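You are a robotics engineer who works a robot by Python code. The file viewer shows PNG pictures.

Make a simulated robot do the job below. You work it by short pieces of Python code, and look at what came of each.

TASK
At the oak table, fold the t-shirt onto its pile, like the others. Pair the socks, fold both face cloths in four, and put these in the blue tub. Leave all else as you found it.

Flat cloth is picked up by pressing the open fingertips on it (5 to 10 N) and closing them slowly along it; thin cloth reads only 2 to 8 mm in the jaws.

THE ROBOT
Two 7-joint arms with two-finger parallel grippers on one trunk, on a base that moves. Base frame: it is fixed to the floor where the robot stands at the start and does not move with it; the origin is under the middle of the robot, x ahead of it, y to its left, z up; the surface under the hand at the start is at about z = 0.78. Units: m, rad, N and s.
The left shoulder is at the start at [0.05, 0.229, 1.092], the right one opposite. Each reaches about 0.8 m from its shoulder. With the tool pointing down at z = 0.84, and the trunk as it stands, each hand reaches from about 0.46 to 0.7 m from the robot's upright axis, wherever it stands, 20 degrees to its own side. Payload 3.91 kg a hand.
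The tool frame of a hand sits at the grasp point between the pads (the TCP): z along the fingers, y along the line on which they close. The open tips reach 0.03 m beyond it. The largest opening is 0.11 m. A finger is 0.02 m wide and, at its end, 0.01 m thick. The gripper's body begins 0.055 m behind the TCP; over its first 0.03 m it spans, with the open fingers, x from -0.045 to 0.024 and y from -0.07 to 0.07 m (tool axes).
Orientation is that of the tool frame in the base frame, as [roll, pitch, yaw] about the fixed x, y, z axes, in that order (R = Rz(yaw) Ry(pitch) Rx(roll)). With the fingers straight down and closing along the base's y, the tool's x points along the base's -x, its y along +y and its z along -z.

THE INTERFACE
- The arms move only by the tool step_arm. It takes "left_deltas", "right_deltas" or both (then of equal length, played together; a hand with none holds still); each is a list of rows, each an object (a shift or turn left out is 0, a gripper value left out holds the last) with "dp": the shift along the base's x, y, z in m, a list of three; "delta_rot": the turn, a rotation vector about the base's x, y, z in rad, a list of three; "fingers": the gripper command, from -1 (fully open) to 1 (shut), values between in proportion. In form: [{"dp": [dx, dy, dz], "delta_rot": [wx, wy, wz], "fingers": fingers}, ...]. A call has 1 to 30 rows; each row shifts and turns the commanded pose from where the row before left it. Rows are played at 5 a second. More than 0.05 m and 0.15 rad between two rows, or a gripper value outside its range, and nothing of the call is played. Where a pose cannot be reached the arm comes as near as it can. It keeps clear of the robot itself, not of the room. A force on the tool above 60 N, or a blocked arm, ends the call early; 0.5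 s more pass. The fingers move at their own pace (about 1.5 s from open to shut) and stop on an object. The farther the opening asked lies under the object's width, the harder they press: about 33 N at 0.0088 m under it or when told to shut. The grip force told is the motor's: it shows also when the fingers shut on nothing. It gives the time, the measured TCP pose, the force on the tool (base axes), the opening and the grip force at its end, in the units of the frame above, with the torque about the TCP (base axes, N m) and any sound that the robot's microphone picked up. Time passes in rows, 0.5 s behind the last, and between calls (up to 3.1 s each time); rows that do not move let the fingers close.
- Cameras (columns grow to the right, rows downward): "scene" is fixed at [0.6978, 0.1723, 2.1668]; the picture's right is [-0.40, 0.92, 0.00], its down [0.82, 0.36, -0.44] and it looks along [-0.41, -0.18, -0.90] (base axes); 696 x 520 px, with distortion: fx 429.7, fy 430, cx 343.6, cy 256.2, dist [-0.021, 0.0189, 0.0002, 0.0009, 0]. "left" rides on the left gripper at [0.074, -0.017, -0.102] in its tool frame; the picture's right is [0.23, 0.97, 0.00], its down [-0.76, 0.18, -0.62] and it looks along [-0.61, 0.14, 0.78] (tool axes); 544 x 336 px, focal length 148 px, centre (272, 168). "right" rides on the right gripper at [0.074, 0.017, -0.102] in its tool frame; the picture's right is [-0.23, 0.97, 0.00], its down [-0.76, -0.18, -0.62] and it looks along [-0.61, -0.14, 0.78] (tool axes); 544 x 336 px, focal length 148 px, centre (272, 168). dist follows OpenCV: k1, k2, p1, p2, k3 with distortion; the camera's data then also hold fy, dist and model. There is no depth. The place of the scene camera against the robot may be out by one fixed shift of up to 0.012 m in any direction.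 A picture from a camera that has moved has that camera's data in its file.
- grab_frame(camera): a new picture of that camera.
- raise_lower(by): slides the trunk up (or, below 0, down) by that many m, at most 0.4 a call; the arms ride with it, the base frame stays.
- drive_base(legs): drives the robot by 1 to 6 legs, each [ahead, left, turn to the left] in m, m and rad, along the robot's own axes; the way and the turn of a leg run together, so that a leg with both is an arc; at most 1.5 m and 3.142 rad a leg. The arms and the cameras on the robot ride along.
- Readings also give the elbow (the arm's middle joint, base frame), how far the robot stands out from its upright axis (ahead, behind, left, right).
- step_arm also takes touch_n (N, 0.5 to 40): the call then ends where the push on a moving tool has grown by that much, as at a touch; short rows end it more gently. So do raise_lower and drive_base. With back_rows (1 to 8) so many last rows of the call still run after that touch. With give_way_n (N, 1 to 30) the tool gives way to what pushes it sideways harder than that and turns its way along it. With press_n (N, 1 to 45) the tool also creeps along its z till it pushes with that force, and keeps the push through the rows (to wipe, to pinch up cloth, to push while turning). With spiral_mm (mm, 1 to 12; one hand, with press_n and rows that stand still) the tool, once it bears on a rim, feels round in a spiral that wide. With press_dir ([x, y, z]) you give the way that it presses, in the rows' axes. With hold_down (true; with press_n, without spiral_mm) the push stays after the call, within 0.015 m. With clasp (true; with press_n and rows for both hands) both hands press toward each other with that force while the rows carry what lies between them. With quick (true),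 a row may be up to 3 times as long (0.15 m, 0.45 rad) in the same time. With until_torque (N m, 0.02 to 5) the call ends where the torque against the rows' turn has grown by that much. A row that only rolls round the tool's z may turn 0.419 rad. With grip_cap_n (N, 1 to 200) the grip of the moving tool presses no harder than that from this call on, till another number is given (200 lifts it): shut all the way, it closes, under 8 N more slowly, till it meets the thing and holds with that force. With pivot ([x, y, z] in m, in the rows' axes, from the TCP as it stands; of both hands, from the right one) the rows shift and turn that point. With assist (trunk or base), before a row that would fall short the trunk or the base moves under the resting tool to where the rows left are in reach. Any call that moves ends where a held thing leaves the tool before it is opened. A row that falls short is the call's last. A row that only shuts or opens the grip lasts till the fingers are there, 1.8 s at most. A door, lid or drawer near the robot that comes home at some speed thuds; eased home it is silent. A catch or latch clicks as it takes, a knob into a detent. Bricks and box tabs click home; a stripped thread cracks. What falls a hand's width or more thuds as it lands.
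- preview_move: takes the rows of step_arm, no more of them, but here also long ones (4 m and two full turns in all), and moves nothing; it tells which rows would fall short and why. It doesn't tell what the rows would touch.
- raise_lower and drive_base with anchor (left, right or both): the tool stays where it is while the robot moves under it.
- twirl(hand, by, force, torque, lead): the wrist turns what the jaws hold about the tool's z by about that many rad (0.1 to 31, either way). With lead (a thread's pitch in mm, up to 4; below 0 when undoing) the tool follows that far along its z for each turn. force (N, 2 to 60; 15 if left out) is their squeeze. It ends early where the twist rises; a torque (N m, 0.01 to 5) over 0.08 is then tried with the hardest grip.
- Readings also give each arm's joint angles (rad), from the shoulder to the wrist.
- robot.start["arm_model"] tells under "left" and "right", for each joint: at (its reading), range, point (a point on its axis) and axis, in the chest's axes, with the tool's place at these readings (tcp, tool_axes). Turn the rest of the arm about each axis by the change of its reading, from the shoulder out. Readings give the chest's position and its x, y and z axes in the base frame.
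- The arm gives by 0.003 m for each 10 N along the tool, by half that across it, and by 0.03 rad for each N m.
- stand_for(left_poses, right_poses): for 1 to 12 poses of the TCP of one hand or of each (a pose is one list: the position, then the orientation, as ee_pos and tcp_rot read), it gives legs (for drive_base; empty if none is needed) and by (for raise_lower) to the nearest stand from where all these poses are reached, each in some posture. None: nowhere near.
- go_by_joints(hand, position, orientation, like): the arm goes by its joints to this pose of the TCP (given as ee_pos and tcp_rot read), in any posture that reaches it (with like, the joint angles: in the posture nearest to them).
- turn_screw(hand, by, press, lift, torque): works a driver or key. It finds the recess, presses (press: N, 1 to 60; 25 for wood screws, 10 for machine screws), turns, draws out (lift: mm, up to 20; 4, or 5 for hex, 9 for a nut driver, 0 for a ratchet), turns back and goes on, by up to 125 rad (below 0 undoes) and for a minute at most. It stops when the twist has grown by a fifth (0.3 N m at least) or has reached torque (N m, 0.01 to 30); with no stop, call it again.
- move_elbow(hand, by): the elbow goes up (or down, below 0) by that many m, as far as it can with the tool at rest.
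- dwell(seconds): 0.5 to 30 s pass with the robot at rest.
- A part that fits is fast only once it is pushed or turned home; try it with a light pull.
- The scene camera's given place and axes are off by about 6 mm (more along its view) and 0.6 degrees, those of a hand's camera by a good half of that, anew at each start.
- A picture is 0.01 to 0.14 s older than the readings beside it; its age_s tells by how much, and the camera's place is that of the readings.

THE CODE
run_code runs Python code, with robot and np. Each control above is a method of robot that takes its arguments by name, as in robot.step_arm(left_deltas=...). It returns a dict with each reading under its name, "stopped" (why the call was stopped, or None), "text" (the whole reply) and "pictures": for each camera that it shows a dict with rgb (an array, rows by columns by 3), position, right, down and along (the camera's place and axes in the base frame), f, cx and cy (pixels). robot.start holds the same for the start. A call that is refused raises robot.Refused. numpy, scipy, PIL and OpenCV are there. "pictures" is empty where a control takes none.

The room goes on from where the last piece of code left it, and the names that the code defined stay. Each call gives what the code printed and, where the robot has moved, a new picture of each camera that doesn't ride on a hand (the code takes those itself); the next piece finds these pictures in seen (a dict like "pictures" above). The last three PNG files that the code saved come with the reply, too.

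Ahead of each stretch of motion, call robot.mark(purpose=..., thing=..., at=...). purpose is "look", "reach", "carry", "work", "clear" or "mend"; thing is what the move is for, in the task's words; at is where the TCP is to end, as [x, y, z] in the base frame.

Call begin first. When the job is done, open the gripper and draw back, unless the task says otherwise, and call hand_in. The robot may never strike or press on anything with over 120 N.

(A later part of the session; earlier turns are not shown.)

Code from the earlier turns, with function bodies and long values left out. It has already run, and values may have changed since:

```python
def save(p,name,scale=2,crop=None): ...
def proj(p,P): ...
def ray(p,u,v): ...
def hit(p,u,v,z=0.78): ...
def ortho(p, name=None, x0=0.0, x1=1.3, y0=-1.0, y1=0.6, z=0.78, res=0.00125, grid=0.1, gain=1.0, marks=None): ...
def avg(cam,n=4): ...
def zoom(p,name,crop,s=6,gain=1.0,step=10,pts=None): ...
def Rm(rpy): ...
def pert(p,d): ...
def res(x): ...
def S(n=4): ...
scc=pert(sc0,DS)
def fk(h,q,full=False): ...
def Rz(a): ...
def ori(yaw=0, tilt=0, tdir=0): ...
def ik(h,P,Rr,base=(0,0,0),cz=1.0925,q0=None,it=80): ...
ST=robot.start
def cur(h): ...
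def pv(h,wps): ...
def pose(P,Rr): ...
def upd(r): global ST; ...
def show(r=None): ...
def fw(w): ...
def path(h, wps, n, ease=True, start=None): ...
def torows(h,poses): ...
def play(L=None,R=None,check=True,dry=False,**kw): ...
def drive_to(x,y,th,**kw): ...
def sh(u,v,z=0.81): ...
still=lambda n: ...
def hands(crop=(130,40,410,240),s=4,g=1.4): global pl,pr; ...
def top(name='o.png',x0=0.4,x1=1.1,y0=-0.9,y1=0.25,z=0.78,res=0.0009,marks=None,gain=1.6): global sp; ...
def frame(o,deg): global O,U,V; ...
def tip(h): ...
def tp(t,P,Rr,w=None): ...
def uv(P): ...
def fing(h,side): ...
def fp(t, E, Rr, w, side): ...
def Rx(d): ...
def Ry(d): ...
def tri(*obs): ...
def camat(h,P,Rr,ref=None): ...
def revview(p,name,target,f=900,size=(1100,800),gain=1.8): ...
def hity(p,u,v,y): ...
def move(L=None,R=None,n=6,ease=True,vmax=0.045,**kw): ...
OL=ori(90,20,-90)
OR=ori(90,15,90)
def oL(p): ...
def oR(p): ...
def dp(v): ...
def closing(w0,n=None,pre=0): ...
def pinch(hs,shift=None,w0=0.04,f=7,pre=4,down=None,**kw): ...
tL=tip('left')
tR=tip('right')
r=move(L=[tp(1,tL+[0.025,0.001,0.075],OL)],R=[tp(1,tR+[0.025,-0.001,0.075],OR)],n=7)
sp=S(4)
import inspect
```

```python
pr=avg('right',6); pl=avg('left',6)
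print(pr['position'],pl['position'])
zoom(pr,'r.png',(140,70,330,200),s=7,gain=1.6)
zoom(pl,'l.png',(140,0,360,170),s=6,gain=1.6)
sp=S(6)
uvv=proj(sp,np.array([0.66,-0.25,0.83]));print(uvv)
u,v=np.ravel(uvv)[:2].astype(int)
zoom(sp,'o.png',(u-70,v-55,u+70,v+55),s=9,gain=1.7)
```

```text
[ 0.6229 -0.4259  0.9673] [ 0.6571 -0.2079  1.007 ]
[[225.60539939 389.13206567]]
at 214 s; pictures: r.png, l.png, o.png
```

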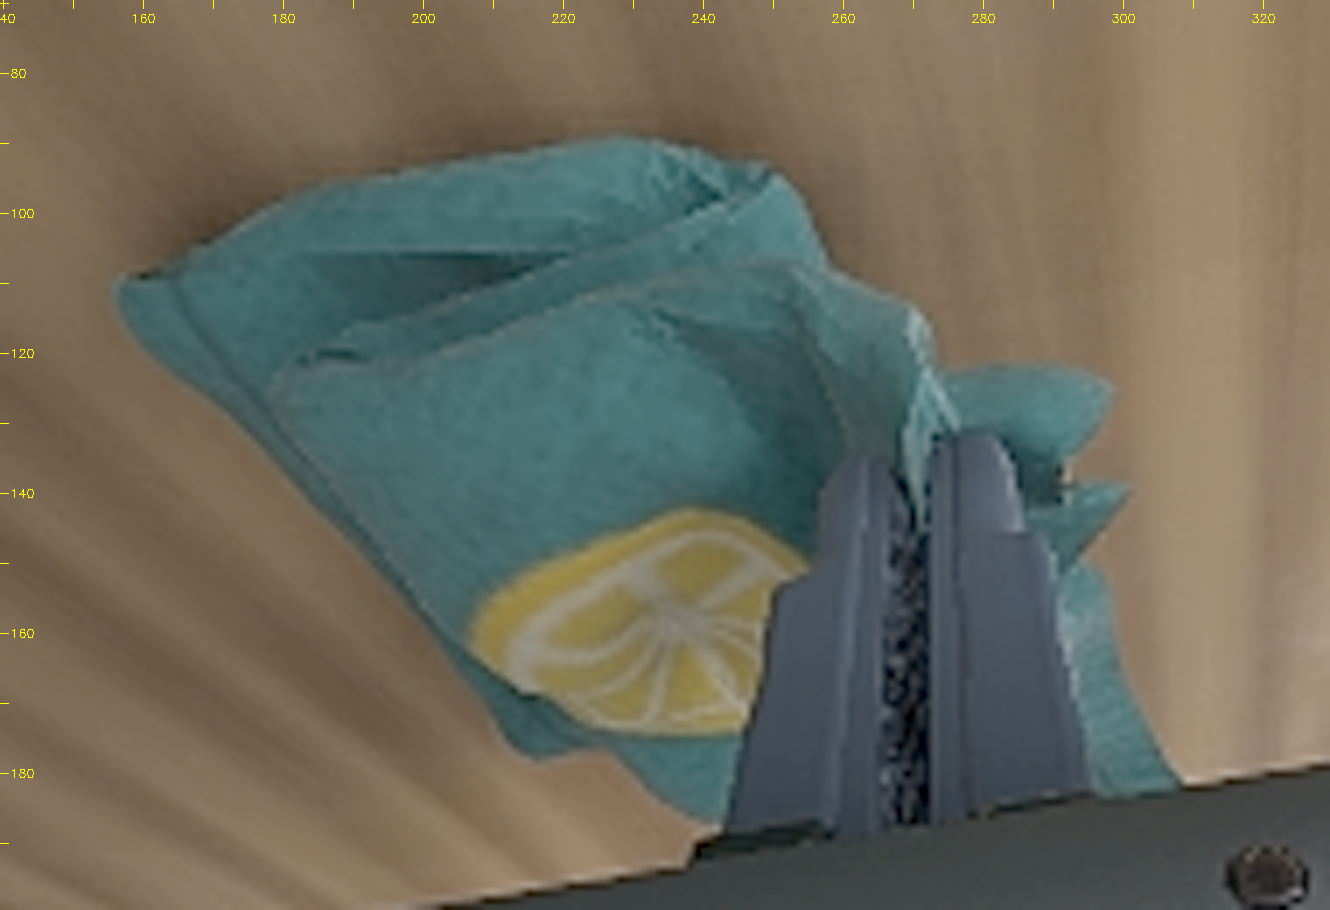

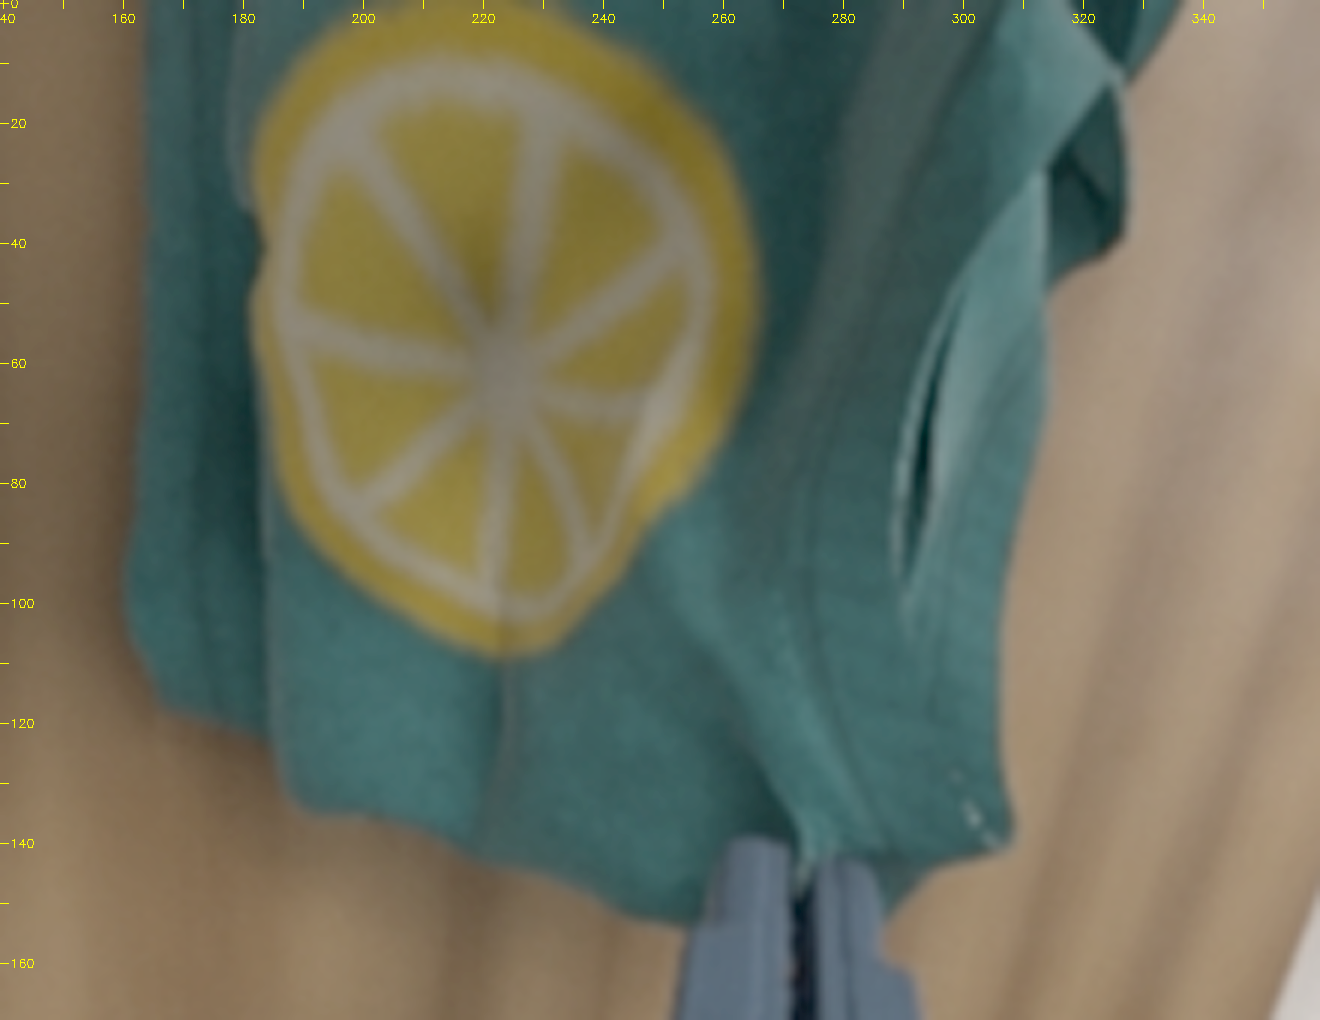

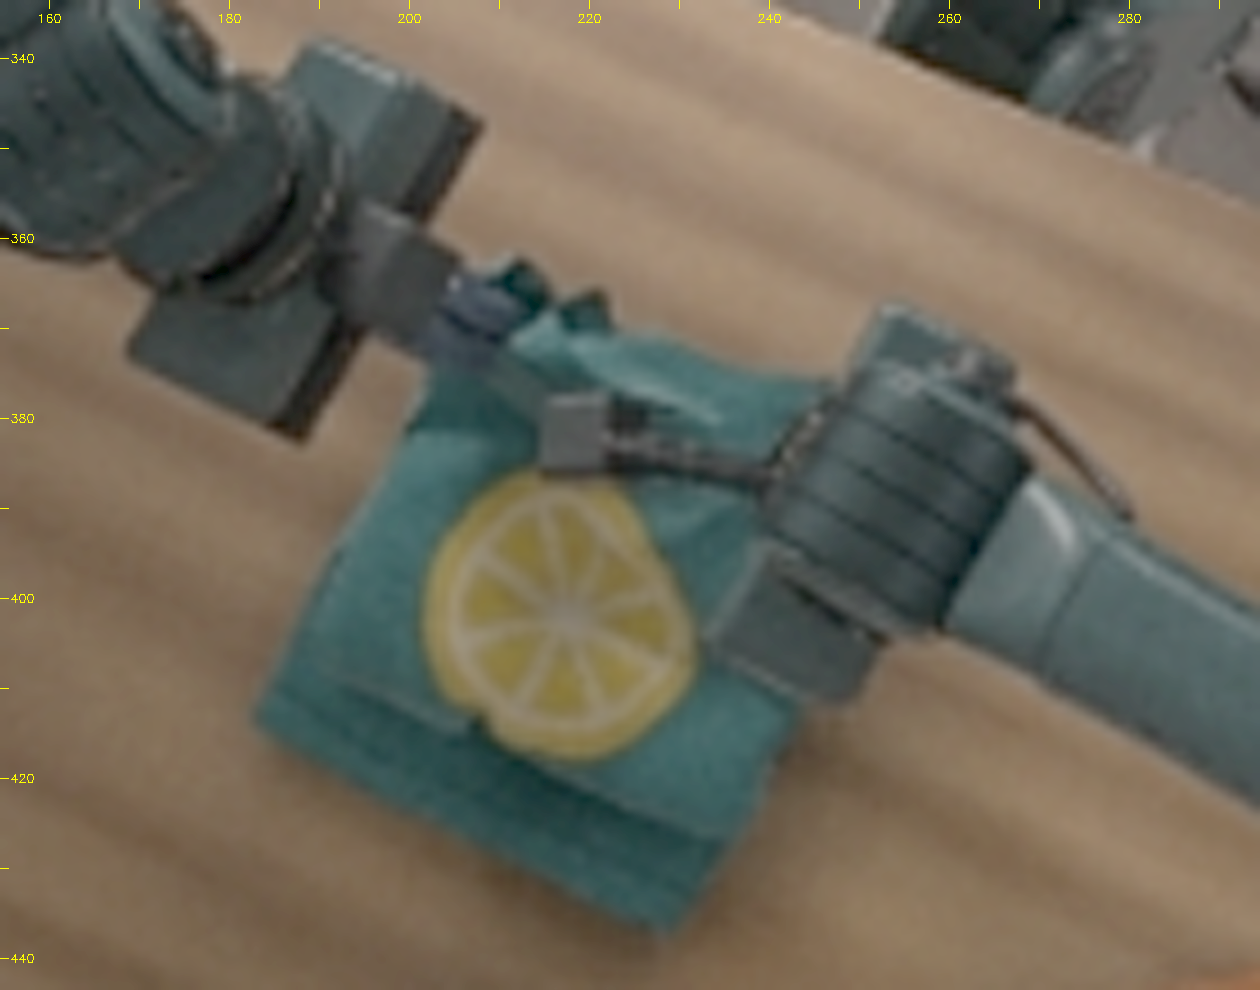

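```python
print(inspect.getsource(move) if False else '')
print(ST['trunk travel left (down, up)'],ST['robot x, y, heading'],ST['stands out'],ST['chest position'])
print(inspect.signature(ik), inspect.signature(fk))
print(ik.__doc__)
r_=ik('right',np.array([0.46,-0.25,0.80]),ori(90,60,0),(0.10,-0.10,0.0),1.093,None)
print(r_)
for a in ST['arm_model']['right']['joints'] if 'joints' in ST['arm_model']['right'] else [ST['arm_model']['right']]: print(a)
```

```text
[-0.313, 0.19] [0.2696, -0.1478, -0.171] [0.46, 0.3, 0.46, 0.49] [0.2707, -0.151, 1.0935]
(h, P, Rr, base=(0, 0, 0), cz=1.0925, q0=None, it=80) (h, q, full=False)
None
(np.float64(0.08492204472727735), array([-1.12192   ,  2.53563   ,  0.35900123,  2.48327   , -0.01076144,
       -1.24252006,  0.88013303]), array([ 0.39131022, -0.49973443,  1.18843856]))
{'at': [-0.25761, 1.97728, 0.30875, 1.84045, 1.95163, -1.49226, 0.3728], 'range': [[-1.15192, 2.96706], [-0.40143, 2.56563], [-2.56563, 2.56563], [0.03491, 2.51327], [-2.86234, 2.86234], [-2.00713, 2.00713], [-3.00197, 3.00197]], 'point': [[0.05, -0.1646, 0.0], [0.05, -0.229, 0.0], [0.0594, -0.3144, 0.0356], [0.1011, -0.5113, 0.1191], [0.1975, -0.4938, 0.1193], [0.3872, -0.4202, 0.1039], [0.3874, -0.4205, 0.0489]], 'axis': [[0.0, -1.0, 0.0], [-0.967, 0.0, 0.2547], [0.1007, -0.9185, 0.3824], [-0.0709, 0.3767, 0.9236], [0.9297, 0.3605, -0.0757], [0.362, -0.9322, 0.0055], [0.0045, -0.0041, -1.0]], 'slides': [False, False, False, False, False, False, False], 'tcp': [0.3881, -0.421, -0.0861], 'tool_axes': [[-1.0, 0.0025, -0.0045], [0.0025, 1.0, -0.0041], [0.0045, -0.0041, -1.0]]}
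at 214 s; pictures: none, as the robot has not moved
```

```python
rng=np.random.default_rng(0)
rngs={h:np.array(ST['arm_model'][h]['range']) for h in('left','right')}
def iks(h,P,R,base,cz,q0=None,tries=6):
    best=ik(h,np.array(P),R,base,cz,q0 if q0 is not None else np.array(ST[h+'_joint angles']))
    k=0
    while best[0]>0.004 and k<tries:
        q=rngs[h][:,0]+rng.random(7)*(rngs[h][:,1]-rngs[h][:,0])
        b=ik(h,np.array(P),R,base,cz,q)
        if b[0]<best[0]:best=b
        k+=1
    return best
def marg(h,q): return np.min(np.minimum(q-rngs[h][:,0],rngs[h][:,1]-q))
for bx in (-0.05,0.02,0.10):
  for cz in (0.95,1.093):
    for t in (45,60,80):
      for yaw in (90,-90):
        R=ori(yaw,t,0);P=np.array([0.49,-0.25,0.787])-0.03*R[:,2]
        e,q,el=iks('right',P,R,(bx,-0.10,0.0),cz,tries=3)
        print(bx,cz,t,yaw,round(e,3),np.round(q,2),np.round(el,2))
```

```text
-0.05 0.95 45 90 0.0 [ 1.61  0.78 -1.64  2.08  0.8  -1.34 -0.16] [ 0.23 -0.53  0.96]
-0.05 0.95 45 -90 0.0 [ 2.16  0.6  -2.28  2.08  0.93 -0.98 -2.97] [ 0.23 -0.49  1.08]
-0.05 0.95 60 90 0.0 [ 1.5   0.81 -1.69  2.19  0.38 -1.36  0.  ] [ 0.23 -0.54  0.93]
-0.05 0.95 60 -90 0.0 [ 2.01  0.64 -2.26  2.19  0.46 -1.19 -2.73] [ 0.24 -0.5   1.05]
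-0.05 0.95 80 90 0.0 [ 1.31  0.81 -1.75  2.21 -0.22 -1.42  0.16] [ 0.22 -0.54  0.89]
-0.05 0.95 80 -90 0.0 [ 0.89  0.79 -1.29  2.21  2.83  1.34 -0.13] [ 0.18 -0.54  0.81]
-0.05 1.093 45 90 0.0 [ 1.3   0.73 -1.75  1.95  0.42 -1.19 -0.02] [ 0.23 -0.52  1.02]
-0.05 1.093 45 -90 0.0 [ 1.71  0.58 -2.26  1.95  0.49 -1.03 -2.79] [ 0.27 -0.49  1.12]
-0.05 1.093 60 90 0.0 [ 1.16  0.74 -1.77  1.99 -0.02 -1.24  0.15] [ 0.22 -0.52  0.99]
-0.05 1.093 60 -90 0.0 [ 1.76  0.39 -2.54  1.99  0.14 -1.2  -2.32] [ 0.29 -0.44  1.13]
-0.05 1.093 80 90 0.0 [ 0.97  0.71 -1.78  1.89 -0.58 -1.32  0.35] [ 0.2  -0.52  0.95]
-0.05 1.093 80 -90 0.0 [ 0.65  0.71 -1.39  1.89  2.46  1.17  0.14] [ 0.15 -0.52  0.9 ]
0.02 0.95 45 90 0.0 [ 1.62  0.84 -1.65  2.34  0.78 -1.48 -0.02] [ 0.29 -0.55  0.96]
0.02 0.95 45 -90 0.0 [ 1.98  0.77 -2.03  2.34  0.84 -1.29 -2.97] [ 0.29 -0.53  1.03]
0.02 0.95 60 90 0.0 [ 1.5   0.85 -1.73  2.44  0.33 -1.55  0.1 ] [ 0.29 -0.55  0.93]
0.02 0.95 60 -90 0.0 [ 2.06  0.64 -2.31  2.44  0.44 -1.37 -2.6 ] [ 0.3  -0.5   1.06]
0.02 0.95 80 90 0.0 [ 1.3   0.83 -1.85  2.43 -0.31 -1.63  0.18] [ 0.28 -0.54  0.88]
0.02 0.95 80 -90 0.0 [ 0.77  0.83 -1.32  2.43  2.71  1.5  -0.16] [ 0.23 -0.55  0.79]
0.02 1.093 45 90 0.0 [ 1.27  0.8  -1.81  2.19  0.32 -1.34  0.1 ] [ 0.29 -0.54  1.02]
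0.02 1.093 45 -90 0.0 [ 1.74  0.59 -2.34  2.19  0.39 -1.19 -2.63] [ 0.33 -0.49  1.12]
0.02 1.093 60 90 0.0 [ 1.12  0.79 -1.85  2.2  -0.13 -1.42  0.22] [ 0.28 -0.54  0.99]
0.02 1.093 60 -90 0.0 [ 1.71  0.43 -2.54  2.2   0.08 -1.44 -2.31] [ 0.36 -0.45  1.12]
0.02 1.093 80 90 0.0 [ 0.93  0.75 -1.89  2.07 -0.67 -1.51  0.35] [ 0.26 -0.53  0.94]
0.02 1.093 80 -90 0.0 [ 0.49  0.77 -1.38  2.07  2.33  1.28  0.11] [ 0.18 -0.53  0.89]
0.1 0.95 45 90 0.031 [ 1.63  0.78 -1.64  2.48  0.84 -1.64  0.13] [ 0.38 -0.53  0.96]
0.1 0.95 45 -90 0.031 [ 1.92  0.74 -1.93  2.48  0.9  -1.48 -2.87] [ 0.38 -0.52  1.03]
0.1 0.95 60 90 0.055 [ 1.47  0.67 -1.77  2.48  0.33 -1.8   0.23] [ 0.4  -0.51  0.92]
0.1 0.95 60 -90 0.055 [ 1.97  0.47 -2.23  2.48  0.54 -1.6  -2.48] [ 0.42 -0.45  1.05]
0.1 0.95 80 90 0.039 [ 1.27  0.65 -2.08  2.48 -0.48 -1.96  0.27] [ 0.39 -0.5   0.87]
0.1 0.95 80 -90 0.039 [ 1.16  0.7  -1.97  2.48 -0.54 -1.91 -2.97] [ 0.38 -0.51  0.84]
0.1 1.093 45 90 0.0 [ 1.21  0.82 -1.9   2.43  0.17 -1.54  0.22] [ 0.36 -0.54  1.01]
0.1 1.093 45 -90 0.0 [ 1.74  0.52 -2.46  2.43  0.3  -1.41 -2.41] [ 0.42 -0.47  1.12]
0.1 1.093 60 90 0.0 [ 1.05  0.8  -1.98  2.4  -0.29 -1.64  0.28] [ 0.35 -0.54  0.97]
0.1 1.093 60 -90 0.0 [ 1.57  0.44 -2.54  2.4  -0.02 -1.73 -2.3 ] [ 0.44 -0.45  1.08]
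0.1 1.093 80 90 0.0 [ 0.86  0.75 -2.04  2.23 -0.82 -1.72  0.33] [ 0.32 -0.53  0.93]
0.1 1.093 80 -90 0.0 [ 0.31  0.82 -1.44  2.23  2.14  1.41  0.09] [ 0.22 -0.54  0.88]
at 214 s; pictures: none, as the robot has not moved
```

```python
tl,tr=tip('left'),tip('right');print(tl,tr)
Lw=[tp(0.45,[0.70,-0.180,1.02],oL(22)),tp(1,[0.705,-0.180,1.225],oL(42))]
Rw=[tp(0.45,[0.70,-0.322,1.02],oR(22)),tp(1,[0.705,-0.322,1.225],oR(42))]
robot.mark(purpose='mend',thing='t-shirt',at=[0.685,-0.25,1.247])
r=move(L=Lw,R=Rw,n=12)
show(r)
pr=avg('right',4); pl=avg('left',4)
zoom(pr,'r.png',(0,0,544,336),s=2,gain=1.5,step=50)
zoom(pl,'l.png',(0,0,544,336),s=2,gain=1.5,step=50)
top(x0=0.42,x1=0.95,y0=-0.55,y1=0.0,z=0.95,res=0.0006)
```

```text
[ 0.6402006  -0.18226191  0.85843787] [ 0.63986489 -0.3195291   0.85862424]
t 217.0 stopped None base [0.2696, -0.1478, -0.171] chest [0.2707, -0.151, 1.0932] out [0.47, 0.3, 0.43, 0.49]
left [0.6857, -0.1702, 1.2463] [-2.374, -0.255, -1.815] F [0.4, 0.4, -0.5] w 0.0031 32.9 q [ 2.12  0.51 -1.18  1.88 -1.61  1.67 -0.12] el [0.6109, 0.1611, 1.246]
right [0.685, -0.33, 1.2457] [-2.384, 0.196, -1.387] F [0.1, 0.1, 0.2] w 0.0031 33.2 q [ 2.06  0.72 -1.17  1.84  1.67 -1.53 -0.61] el [0.4581, -0.6089, 1.216]
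at 220 s; pictures: scene, r.png, l.png, o.png
```

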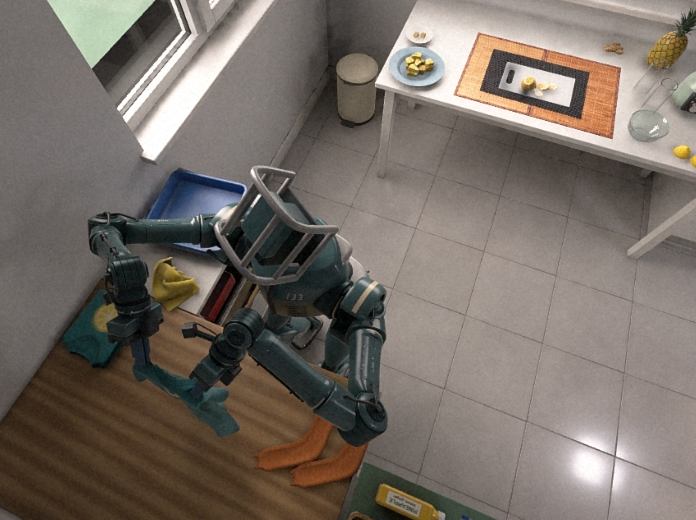

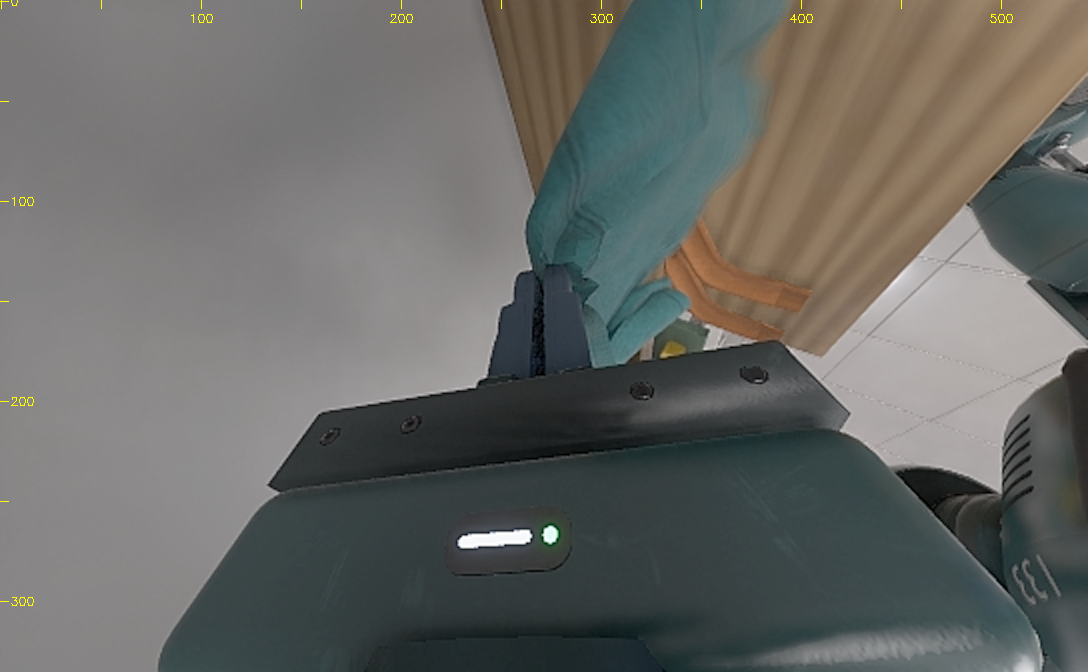

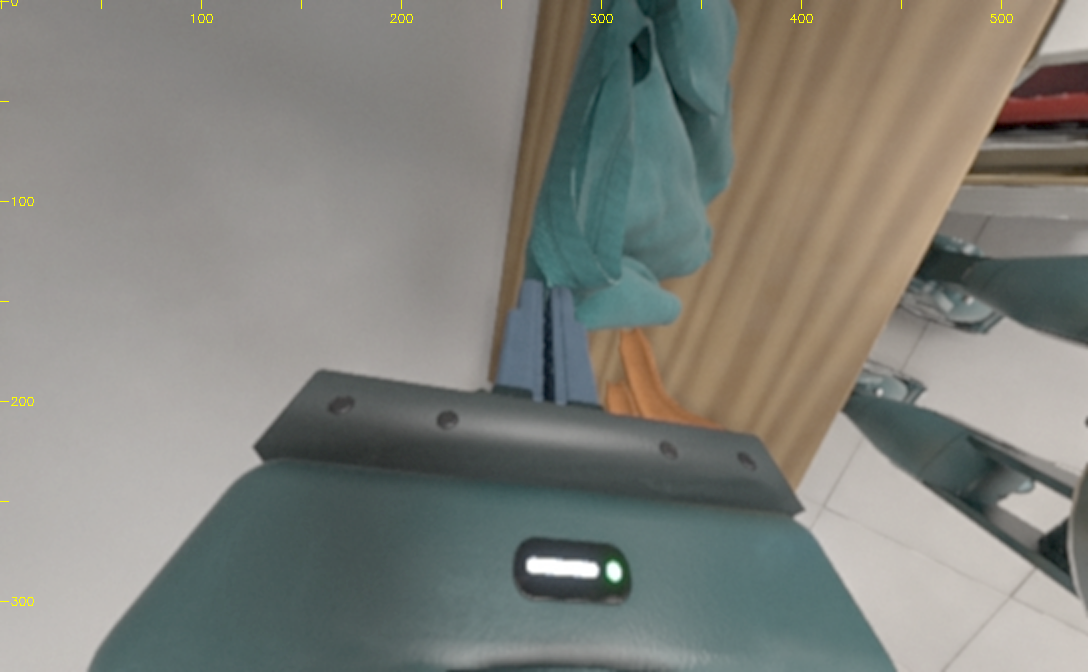

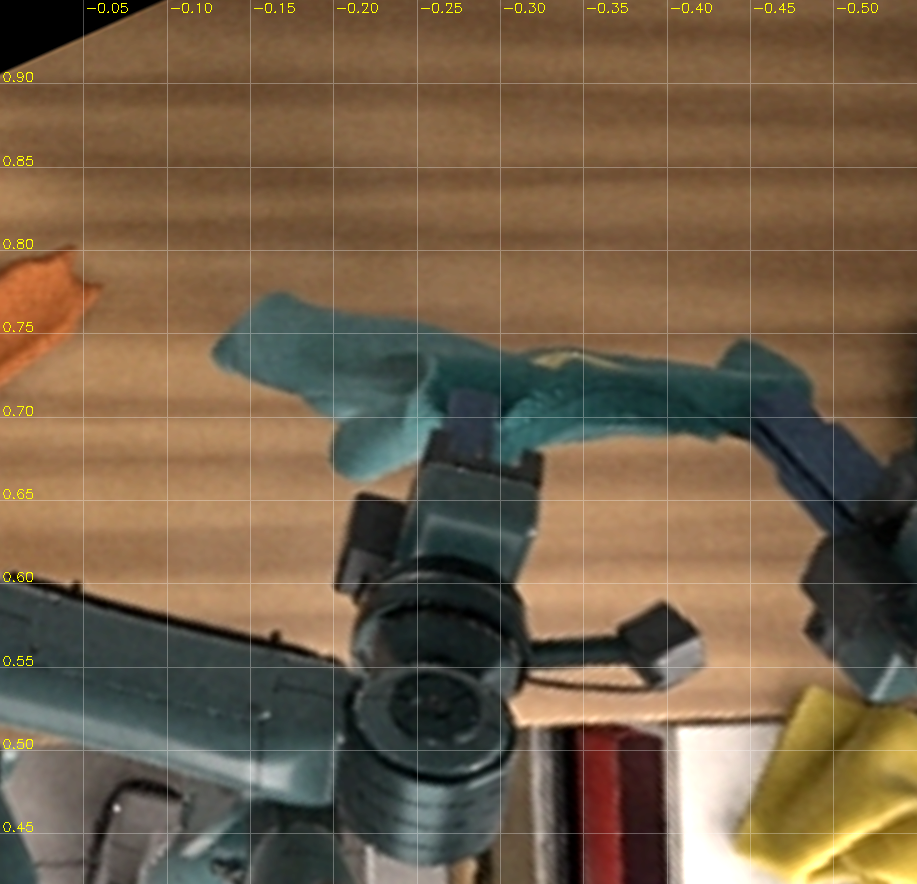

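```python
import linecache
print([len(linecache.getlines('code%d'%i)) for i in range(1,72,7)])
ortho(scc,'s0.png',x0=0.40,x1=1.15,y0=-0.9,y1=0.25,z=0.783,res=0.001,gain=1.6,grid=0.05)
sp=S(6)
zoom(sp,'o.png',(110,330,260,460),s=8,gain=1.8)
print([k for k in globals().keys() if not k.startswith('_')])
```

```text
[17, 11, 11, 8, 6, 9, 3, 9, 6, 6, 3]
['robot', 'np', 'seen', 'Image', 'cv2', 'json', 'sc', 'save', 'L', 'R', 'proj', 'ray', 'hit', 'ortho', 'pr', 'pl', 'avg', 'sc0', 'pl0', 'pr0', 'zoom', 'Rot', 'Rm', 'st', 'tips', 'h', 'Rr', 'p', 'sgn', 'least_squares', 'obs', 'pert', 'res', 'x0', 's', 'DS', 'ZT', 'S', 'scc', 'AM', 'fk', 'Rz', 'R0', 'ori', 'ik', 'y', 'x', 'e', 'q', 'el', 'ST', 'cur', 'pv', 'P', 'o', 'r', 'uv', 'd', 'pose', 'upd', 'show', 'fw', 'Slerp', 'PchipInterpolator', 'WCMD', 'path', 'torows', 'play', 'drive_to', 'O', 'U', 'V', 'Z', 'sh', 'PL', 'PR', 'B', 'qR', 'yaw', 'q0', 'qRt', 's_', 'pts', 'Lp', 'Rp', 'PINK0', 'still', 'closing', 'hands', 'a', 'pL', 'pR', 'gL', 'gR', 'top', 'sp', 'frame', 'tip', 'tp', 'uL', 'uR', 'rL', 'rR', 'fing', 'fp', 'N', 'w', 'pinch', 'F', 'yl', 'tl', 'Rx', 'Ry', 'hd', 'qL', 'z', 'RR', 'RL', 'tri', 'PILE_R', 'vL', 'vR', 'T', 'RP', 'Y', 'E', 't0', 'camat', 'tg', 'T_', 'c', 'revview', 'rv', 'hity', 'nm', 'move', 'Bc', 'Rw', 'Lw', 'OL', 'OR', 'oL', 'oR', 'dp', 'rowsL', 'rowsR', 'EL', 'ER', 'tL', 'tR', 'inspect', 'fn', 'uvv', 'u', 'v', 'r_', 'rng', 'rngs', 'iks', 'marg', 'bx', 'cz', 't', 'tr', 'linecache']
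at 220 s; pictures: s0.png, o.png
```

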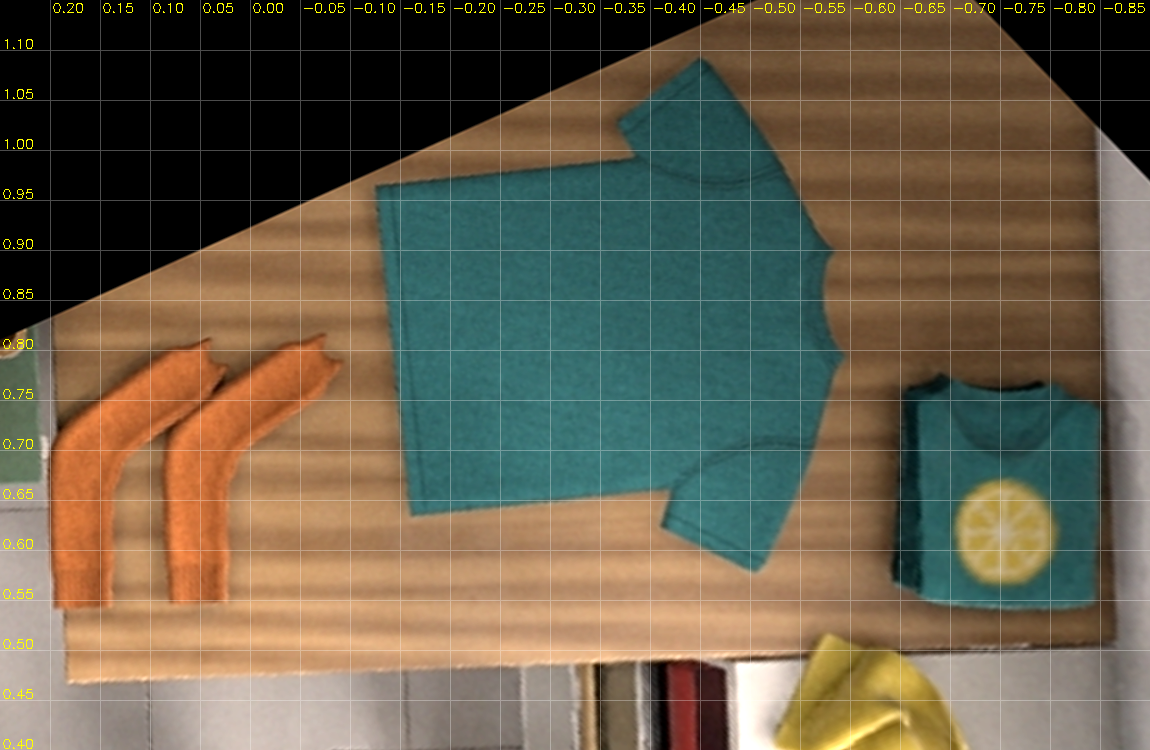

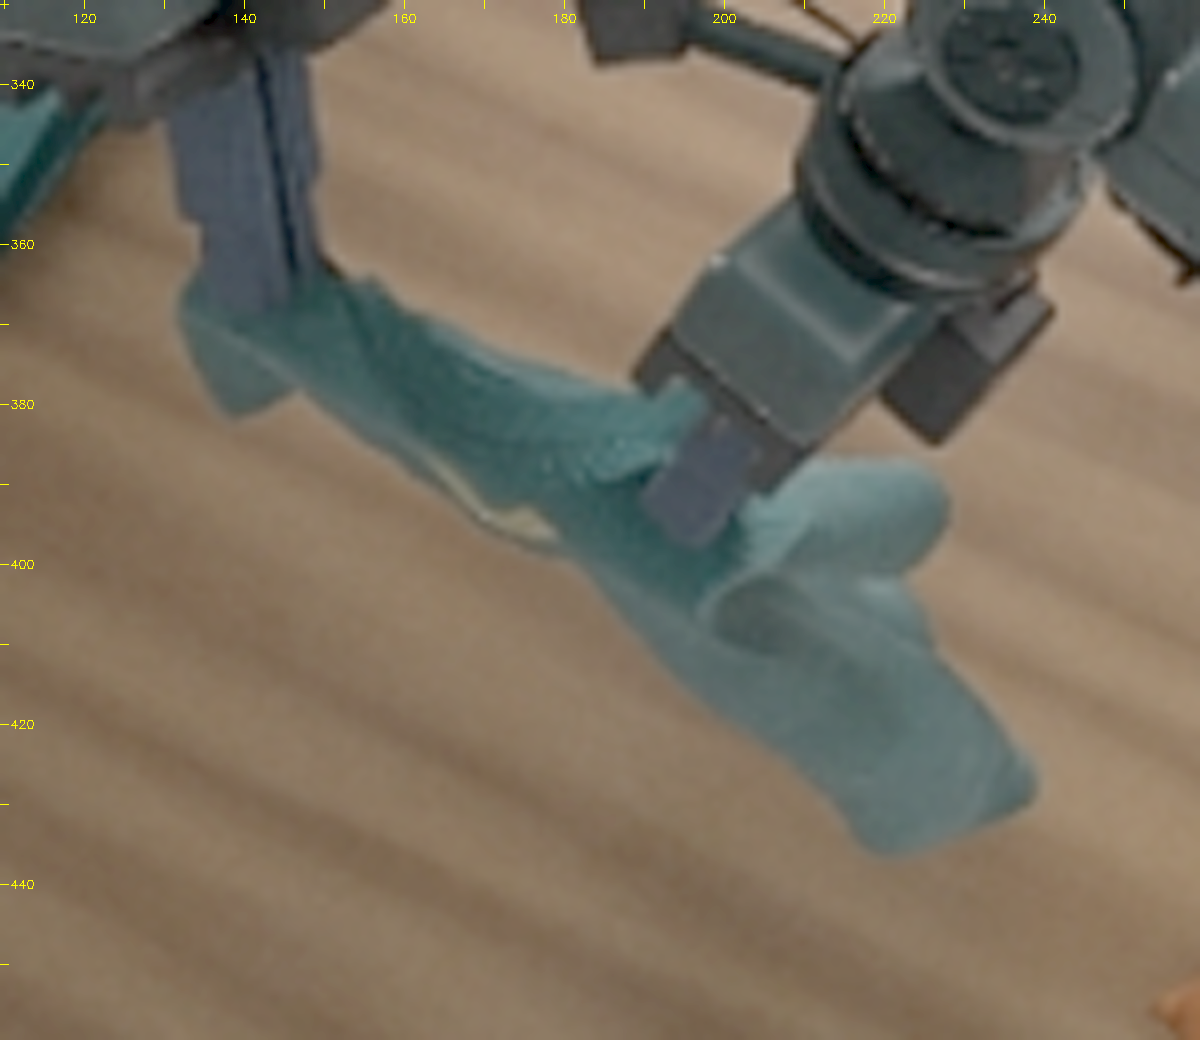

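```python
def laywps(off=np.zeros(3)):
    C=[(0.20,0.435,-0.265,1.225,35),(0.33,0.42,-0.272,1.15,35),(0.50,0.53,-0.282,1.10,38),(0.70,0.68,-0.302,1.01,42),(0.87,0.775,-0.318,0.90,44),(1,0.825,-0.328,0.825,44)]
    return ([tp(t,np.array([x,y+0.071,z])+off,oL(p)) for t,x,y,z,p in C],[tp(t,np.array([x,y-0.071,z])+off,oR(p)) for t,x,y,z,p in C])
for back in (0.13,0.16):
    off=back*np.array([np.cos(-0.171),np.sin(-0.171),0])
    Lw,Rw=laywps(off)
    print(back);play(path('left',Lw,30),path('right',Rw,30),dry=True)
```

```text
0.13
PREVIEW left hand would fall short: row 7, 8, 9, 10, 11, 12 (row 7: the arm would meet the robot's body; short by 0.017 m and 0.017 rad; another posture of the arm reaches the last pose; with assist the robot looks for a place from which the rows are in reach) max step 0.041 0.022
0.16
PREVIEW left hand would fall short: row 9, 10, 11, 12 (row 9: the arm would meet the robot's body; short by 0.01 m and 0.0 rad; another posture of the arm reaches the last pose; with assist the robot looks for a place from which the rows are in reach) max step 0.041 0.022
at 220 s; pictures: scene
```

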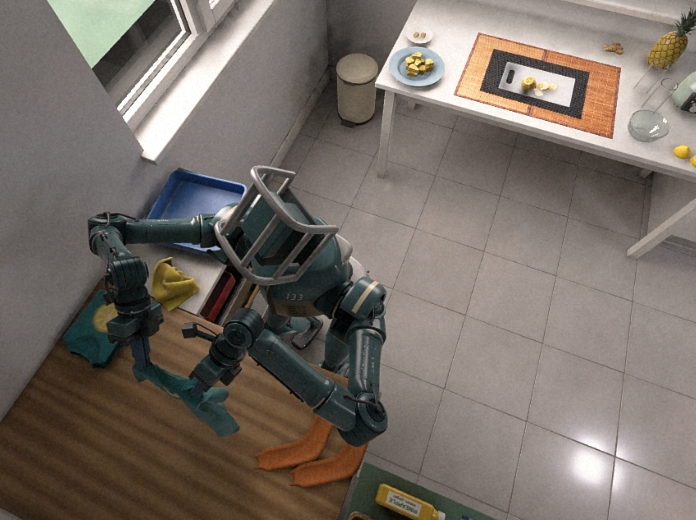

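```python
def laywps(off=np.zeros(3)):
    C=[(0.20,0.44,-0.265,1.225,33),(0.33,0.425,-0.272,1.15,33),(0.50,0.53,-0.282,1.10,38),(0.70,0.67,-0.300,1.01,42),(0.87,0.755,-0.314,0.90,44),(1,0.795,-0.322,0.83,46)]
    return ([tp(t,np.array([x,y+0.071,z])+off,oL(p)) for t,x,y,z,p in C],[tp(t,np.array([x,y-0.071,z])+off,oR(p)) for t,x,y,z,p in C])
back=0.18
off=back*np.array([np.cos(-0.171),np.sin(-0.171),0])
Lw,Rw=laywps(off)
a={h+'_deltas':torows(h,path(h,w,30))[0] for h,w in(('left',Lw),('right',Rw))}
t=robot.preview_move(**a)['text'];print(t)
if 'every row is in reach' in t:
    robot.mark(purpose='mend',thing='t-shirt',at=[0.775,-0.32,0.85])
    r=upd(robot.drive_base(legs=[[-back,0,0]]));show(r)
    Lw,Rw=laywps()
    Lw[0]=(0.12,)+Lw[0][1:];Rw[0]=(0.12,)+Rw[0][1:];Lw[1]=(0.27,)+Lw[1][1:];Rw[1]=(0.27,)+Rw[1][1:]
    r=move(L=Lw,R=Rw,n=26);show(r)
    top(x0=0.35,x1=1.0,y0=-0.7,y1=0.05,z=0.79,res=0.0007)
    hands((0,0,544,260),2.2)
```

```text
left hand would fall short: row 10, 11, 12 (row 10: the arm would meet the robot's body; short by 0.004 m and 0.0 rad; another posture of the arm reaches the last pose; with assist the robot looks for a place from which the rows are in reach)
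at 220 s; pictures: scene
```

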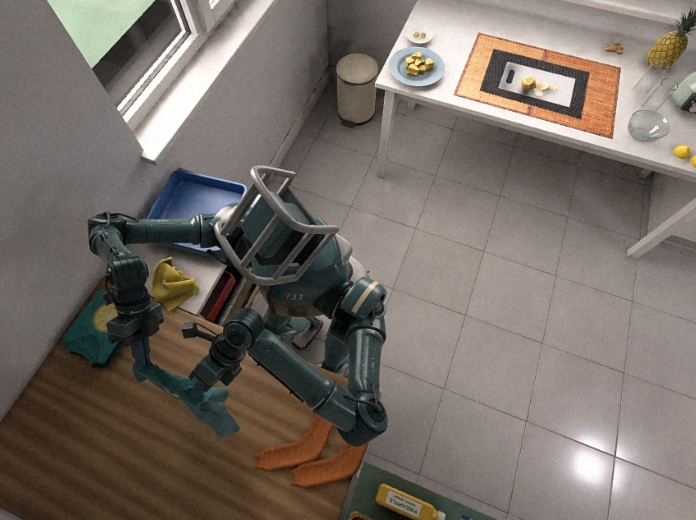

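```python
def laywps(off=np.zeros(3)):
    C=[(0.14,0.44,-0.255,1.225,27),(0.29,0.432,-0.262,1.15,25),(0.48,0.53,-0.278,1.10,34),(0.70,0.67,-0.300,1.01,42),(0.87,0.755,-0.314,0.90,44),(1,0.795,-0.322,0.83,46)]
    return ([tp(t,np.array([x,y+0.071,z])+off,oL(p)) for t,x,y,z,p in C],[tp(t,np.array([x,y-0.071,z])+off,oR(p)) for t,x,y,z,p in C])
back=0.18
off=back*np.array([np.cos(-0.171),np.sin(-0.171),0])
Lw,Rw=laywps(off)
a={h+'_deltas':torows(h,path(h,w,30))[0] for h,w in(('left',Lw),('right',Rw))}
t=robot.preview_move(**a)['text'];print(t)
if 'every row is in reach' in t:
    robot.mark(purpose='mend',thing='t-shirt',at=[0.775,-0.32,0.85])
    r=upd(robot.drive_base(legs=[[-back,0,0]]));show(r)
    Lw,Rw=laywps()
    r=move(L=Lw,R=Rw,n=26);show(r)
    top(x0=0.35,x1=1.0,y0=-0.7,y1=0.05,z=0.79,res=0.0007)
    hands((0,0,544,260),2.2)
```

```text
every row is in reach
t 221.5 stopped None base [0.0947, -0.1209, -0.166] chest [0.0921, -0.1209, 1.0935] out [0.47, 0.3, 0.43, 0.49]
left [0.5072, -0.1392, 1.2457] [-2.374, -0.255, -1.812] F [0.3, 0.4, -0.5] w 0.0031 32.7 q [ 2.12  0.51 -1.18  1.88 -1.61  1.67 -0.12] el [0.432, 0.1919, 1.2462]
right [0.5064, -0.2989, 1.2455] [-2.386, 0.188, -1.386] F [-0.2, -0.1, 0.0] w 0.0031 33.3 q [ 2.07  0.72 -1.17  1.84  1.66 -1.54 -0.61] el [0.2799, -0.5779, 1.2171]
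t 228.7 stopped None base [0.0943, -0.1208, -0.166] chest [0.0914, -0.1208, 1.0911] out [0.75, 0.3, 0.32, 0.42]
left [0.7739, -0.2408, 0.8495] [-2.311, -0.242, -1.829] F [0.3, 0.8, -0.3] w 0.0031 32.6 q [ 1.4   0.14 -1.67  1.01 -2.33  0.72 -0.3 ] el [0.483, 0.07, 1.0351]
right [0.7743, -0.4006, 0.8511] [-2.32, 0.18, -1.377] F [-0.1, -0.2, 0.4] w 0.0031 33.2 q [ 1.28  0.48 -1.39  0.96  1.39 -0.63 -1.4 ] el [0.352, -0.523, 1.014]
at 229 s; pictures: scene, o.png, l.png, r.png
```

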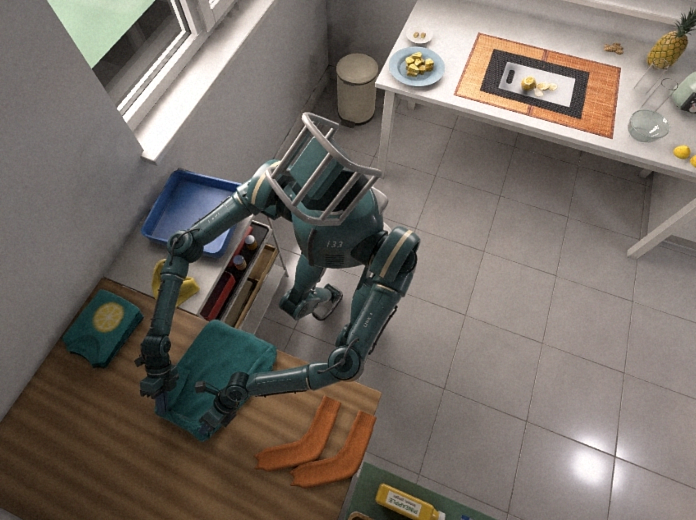

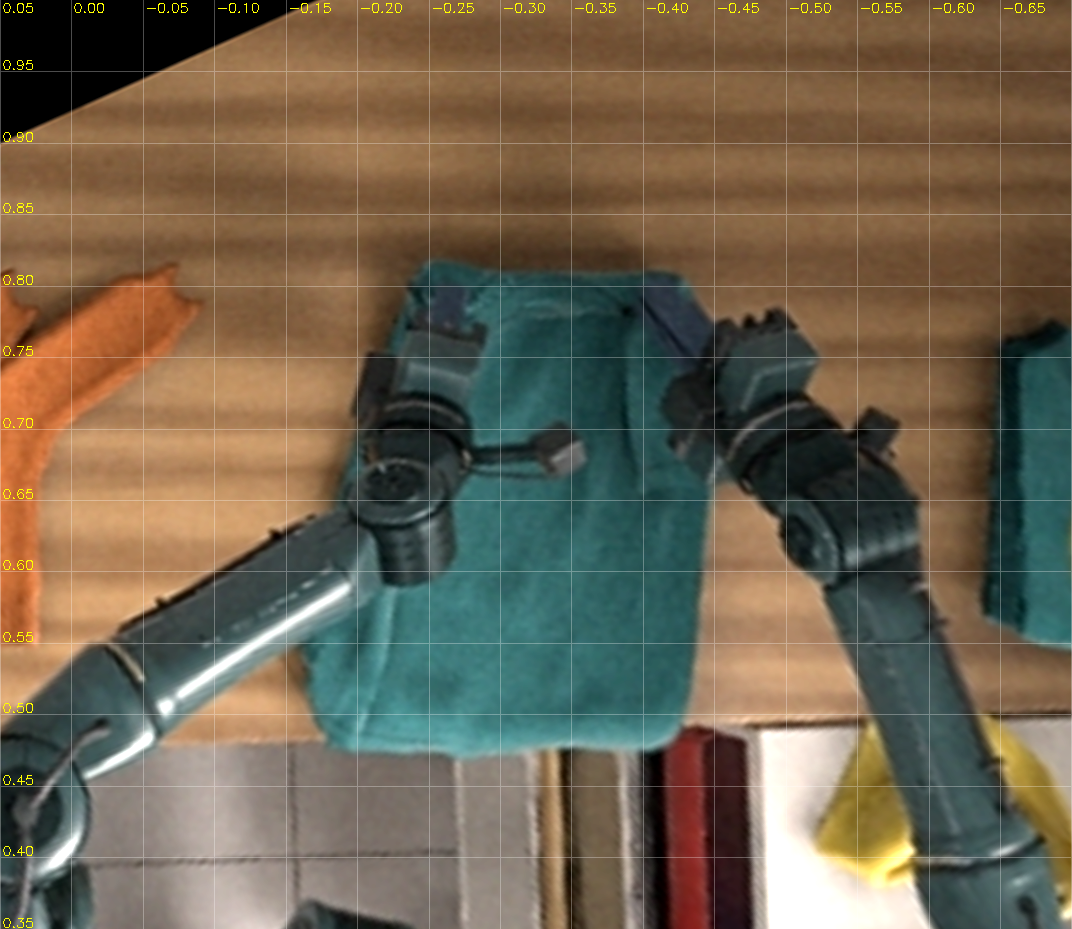

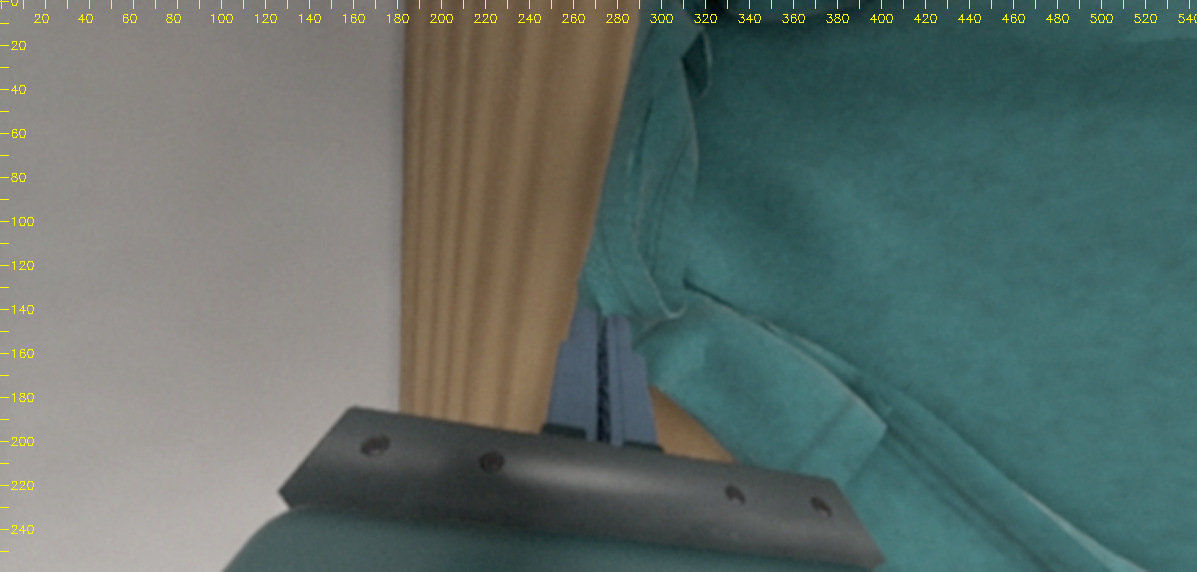

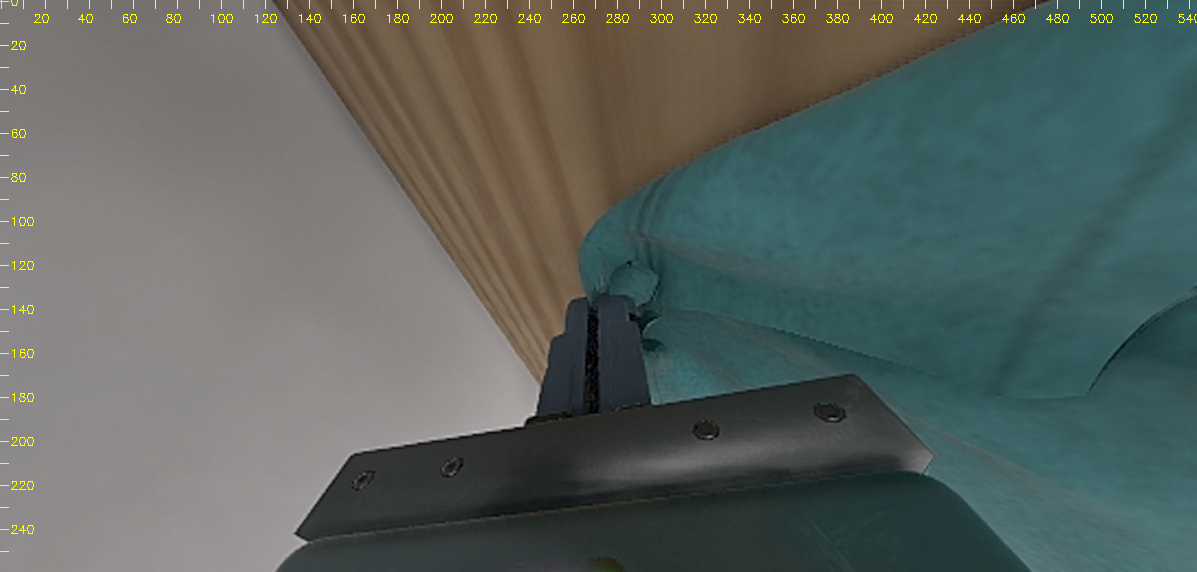

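```python
robot.mark(purpose='mend',thing='t-shirt',at=[0.91,-0.335,0.83])
r=drive_to(0.235,-0.138,-0.166);show(r)
top(x0=0.35,x1=1.0,y0=-0.7,y1=0.05,z=0.79,res=0.0007)
pl=avg('left',3);pr=avg('right',3)
ortho(pl,'l.png',x0=0.5,x1=0.96,y0=-0.56,y1=-0.1,z=0.795,res=0.0005,gain=1.7,grid=0.05)
ortho(pr,'r.png',x0=0.5,x1=0.96,y0=-0.56,y1=-0.1,z=0.795,res=0.0005,gain=1.7,grid=0.05)
```

```text
t 230.4 stopped None base [0.2405, -0.1383, -0.164] chest [0.2358, -0.1381, 1.0911] out [0.75, 0.3, 0.32, 0.42]
left [0.9179, -0.2584, 0.8495] [-2.311, -0.242, -1.829] F [0.3, 0.5, -0.6] w 0.0031 33.2 q [ 1.4   0.14 -1.67  1.01 -2.33  0.72 -0.3 ] el [0.627, 0.053, 1.035]
right [0.9183, -0.4183, 0.8507] [-2.32, 0.18, -1.377] F [0.1, -0.1, 0.3] w 0.0031 33.3 q [ 1.28  0.48 -1.39  0.96  1.39 -0.63 -1.41] el [0.4972, -0.541, 1.0139]
at 230 s; pictures: scene, o.png, l.png, r.png
```

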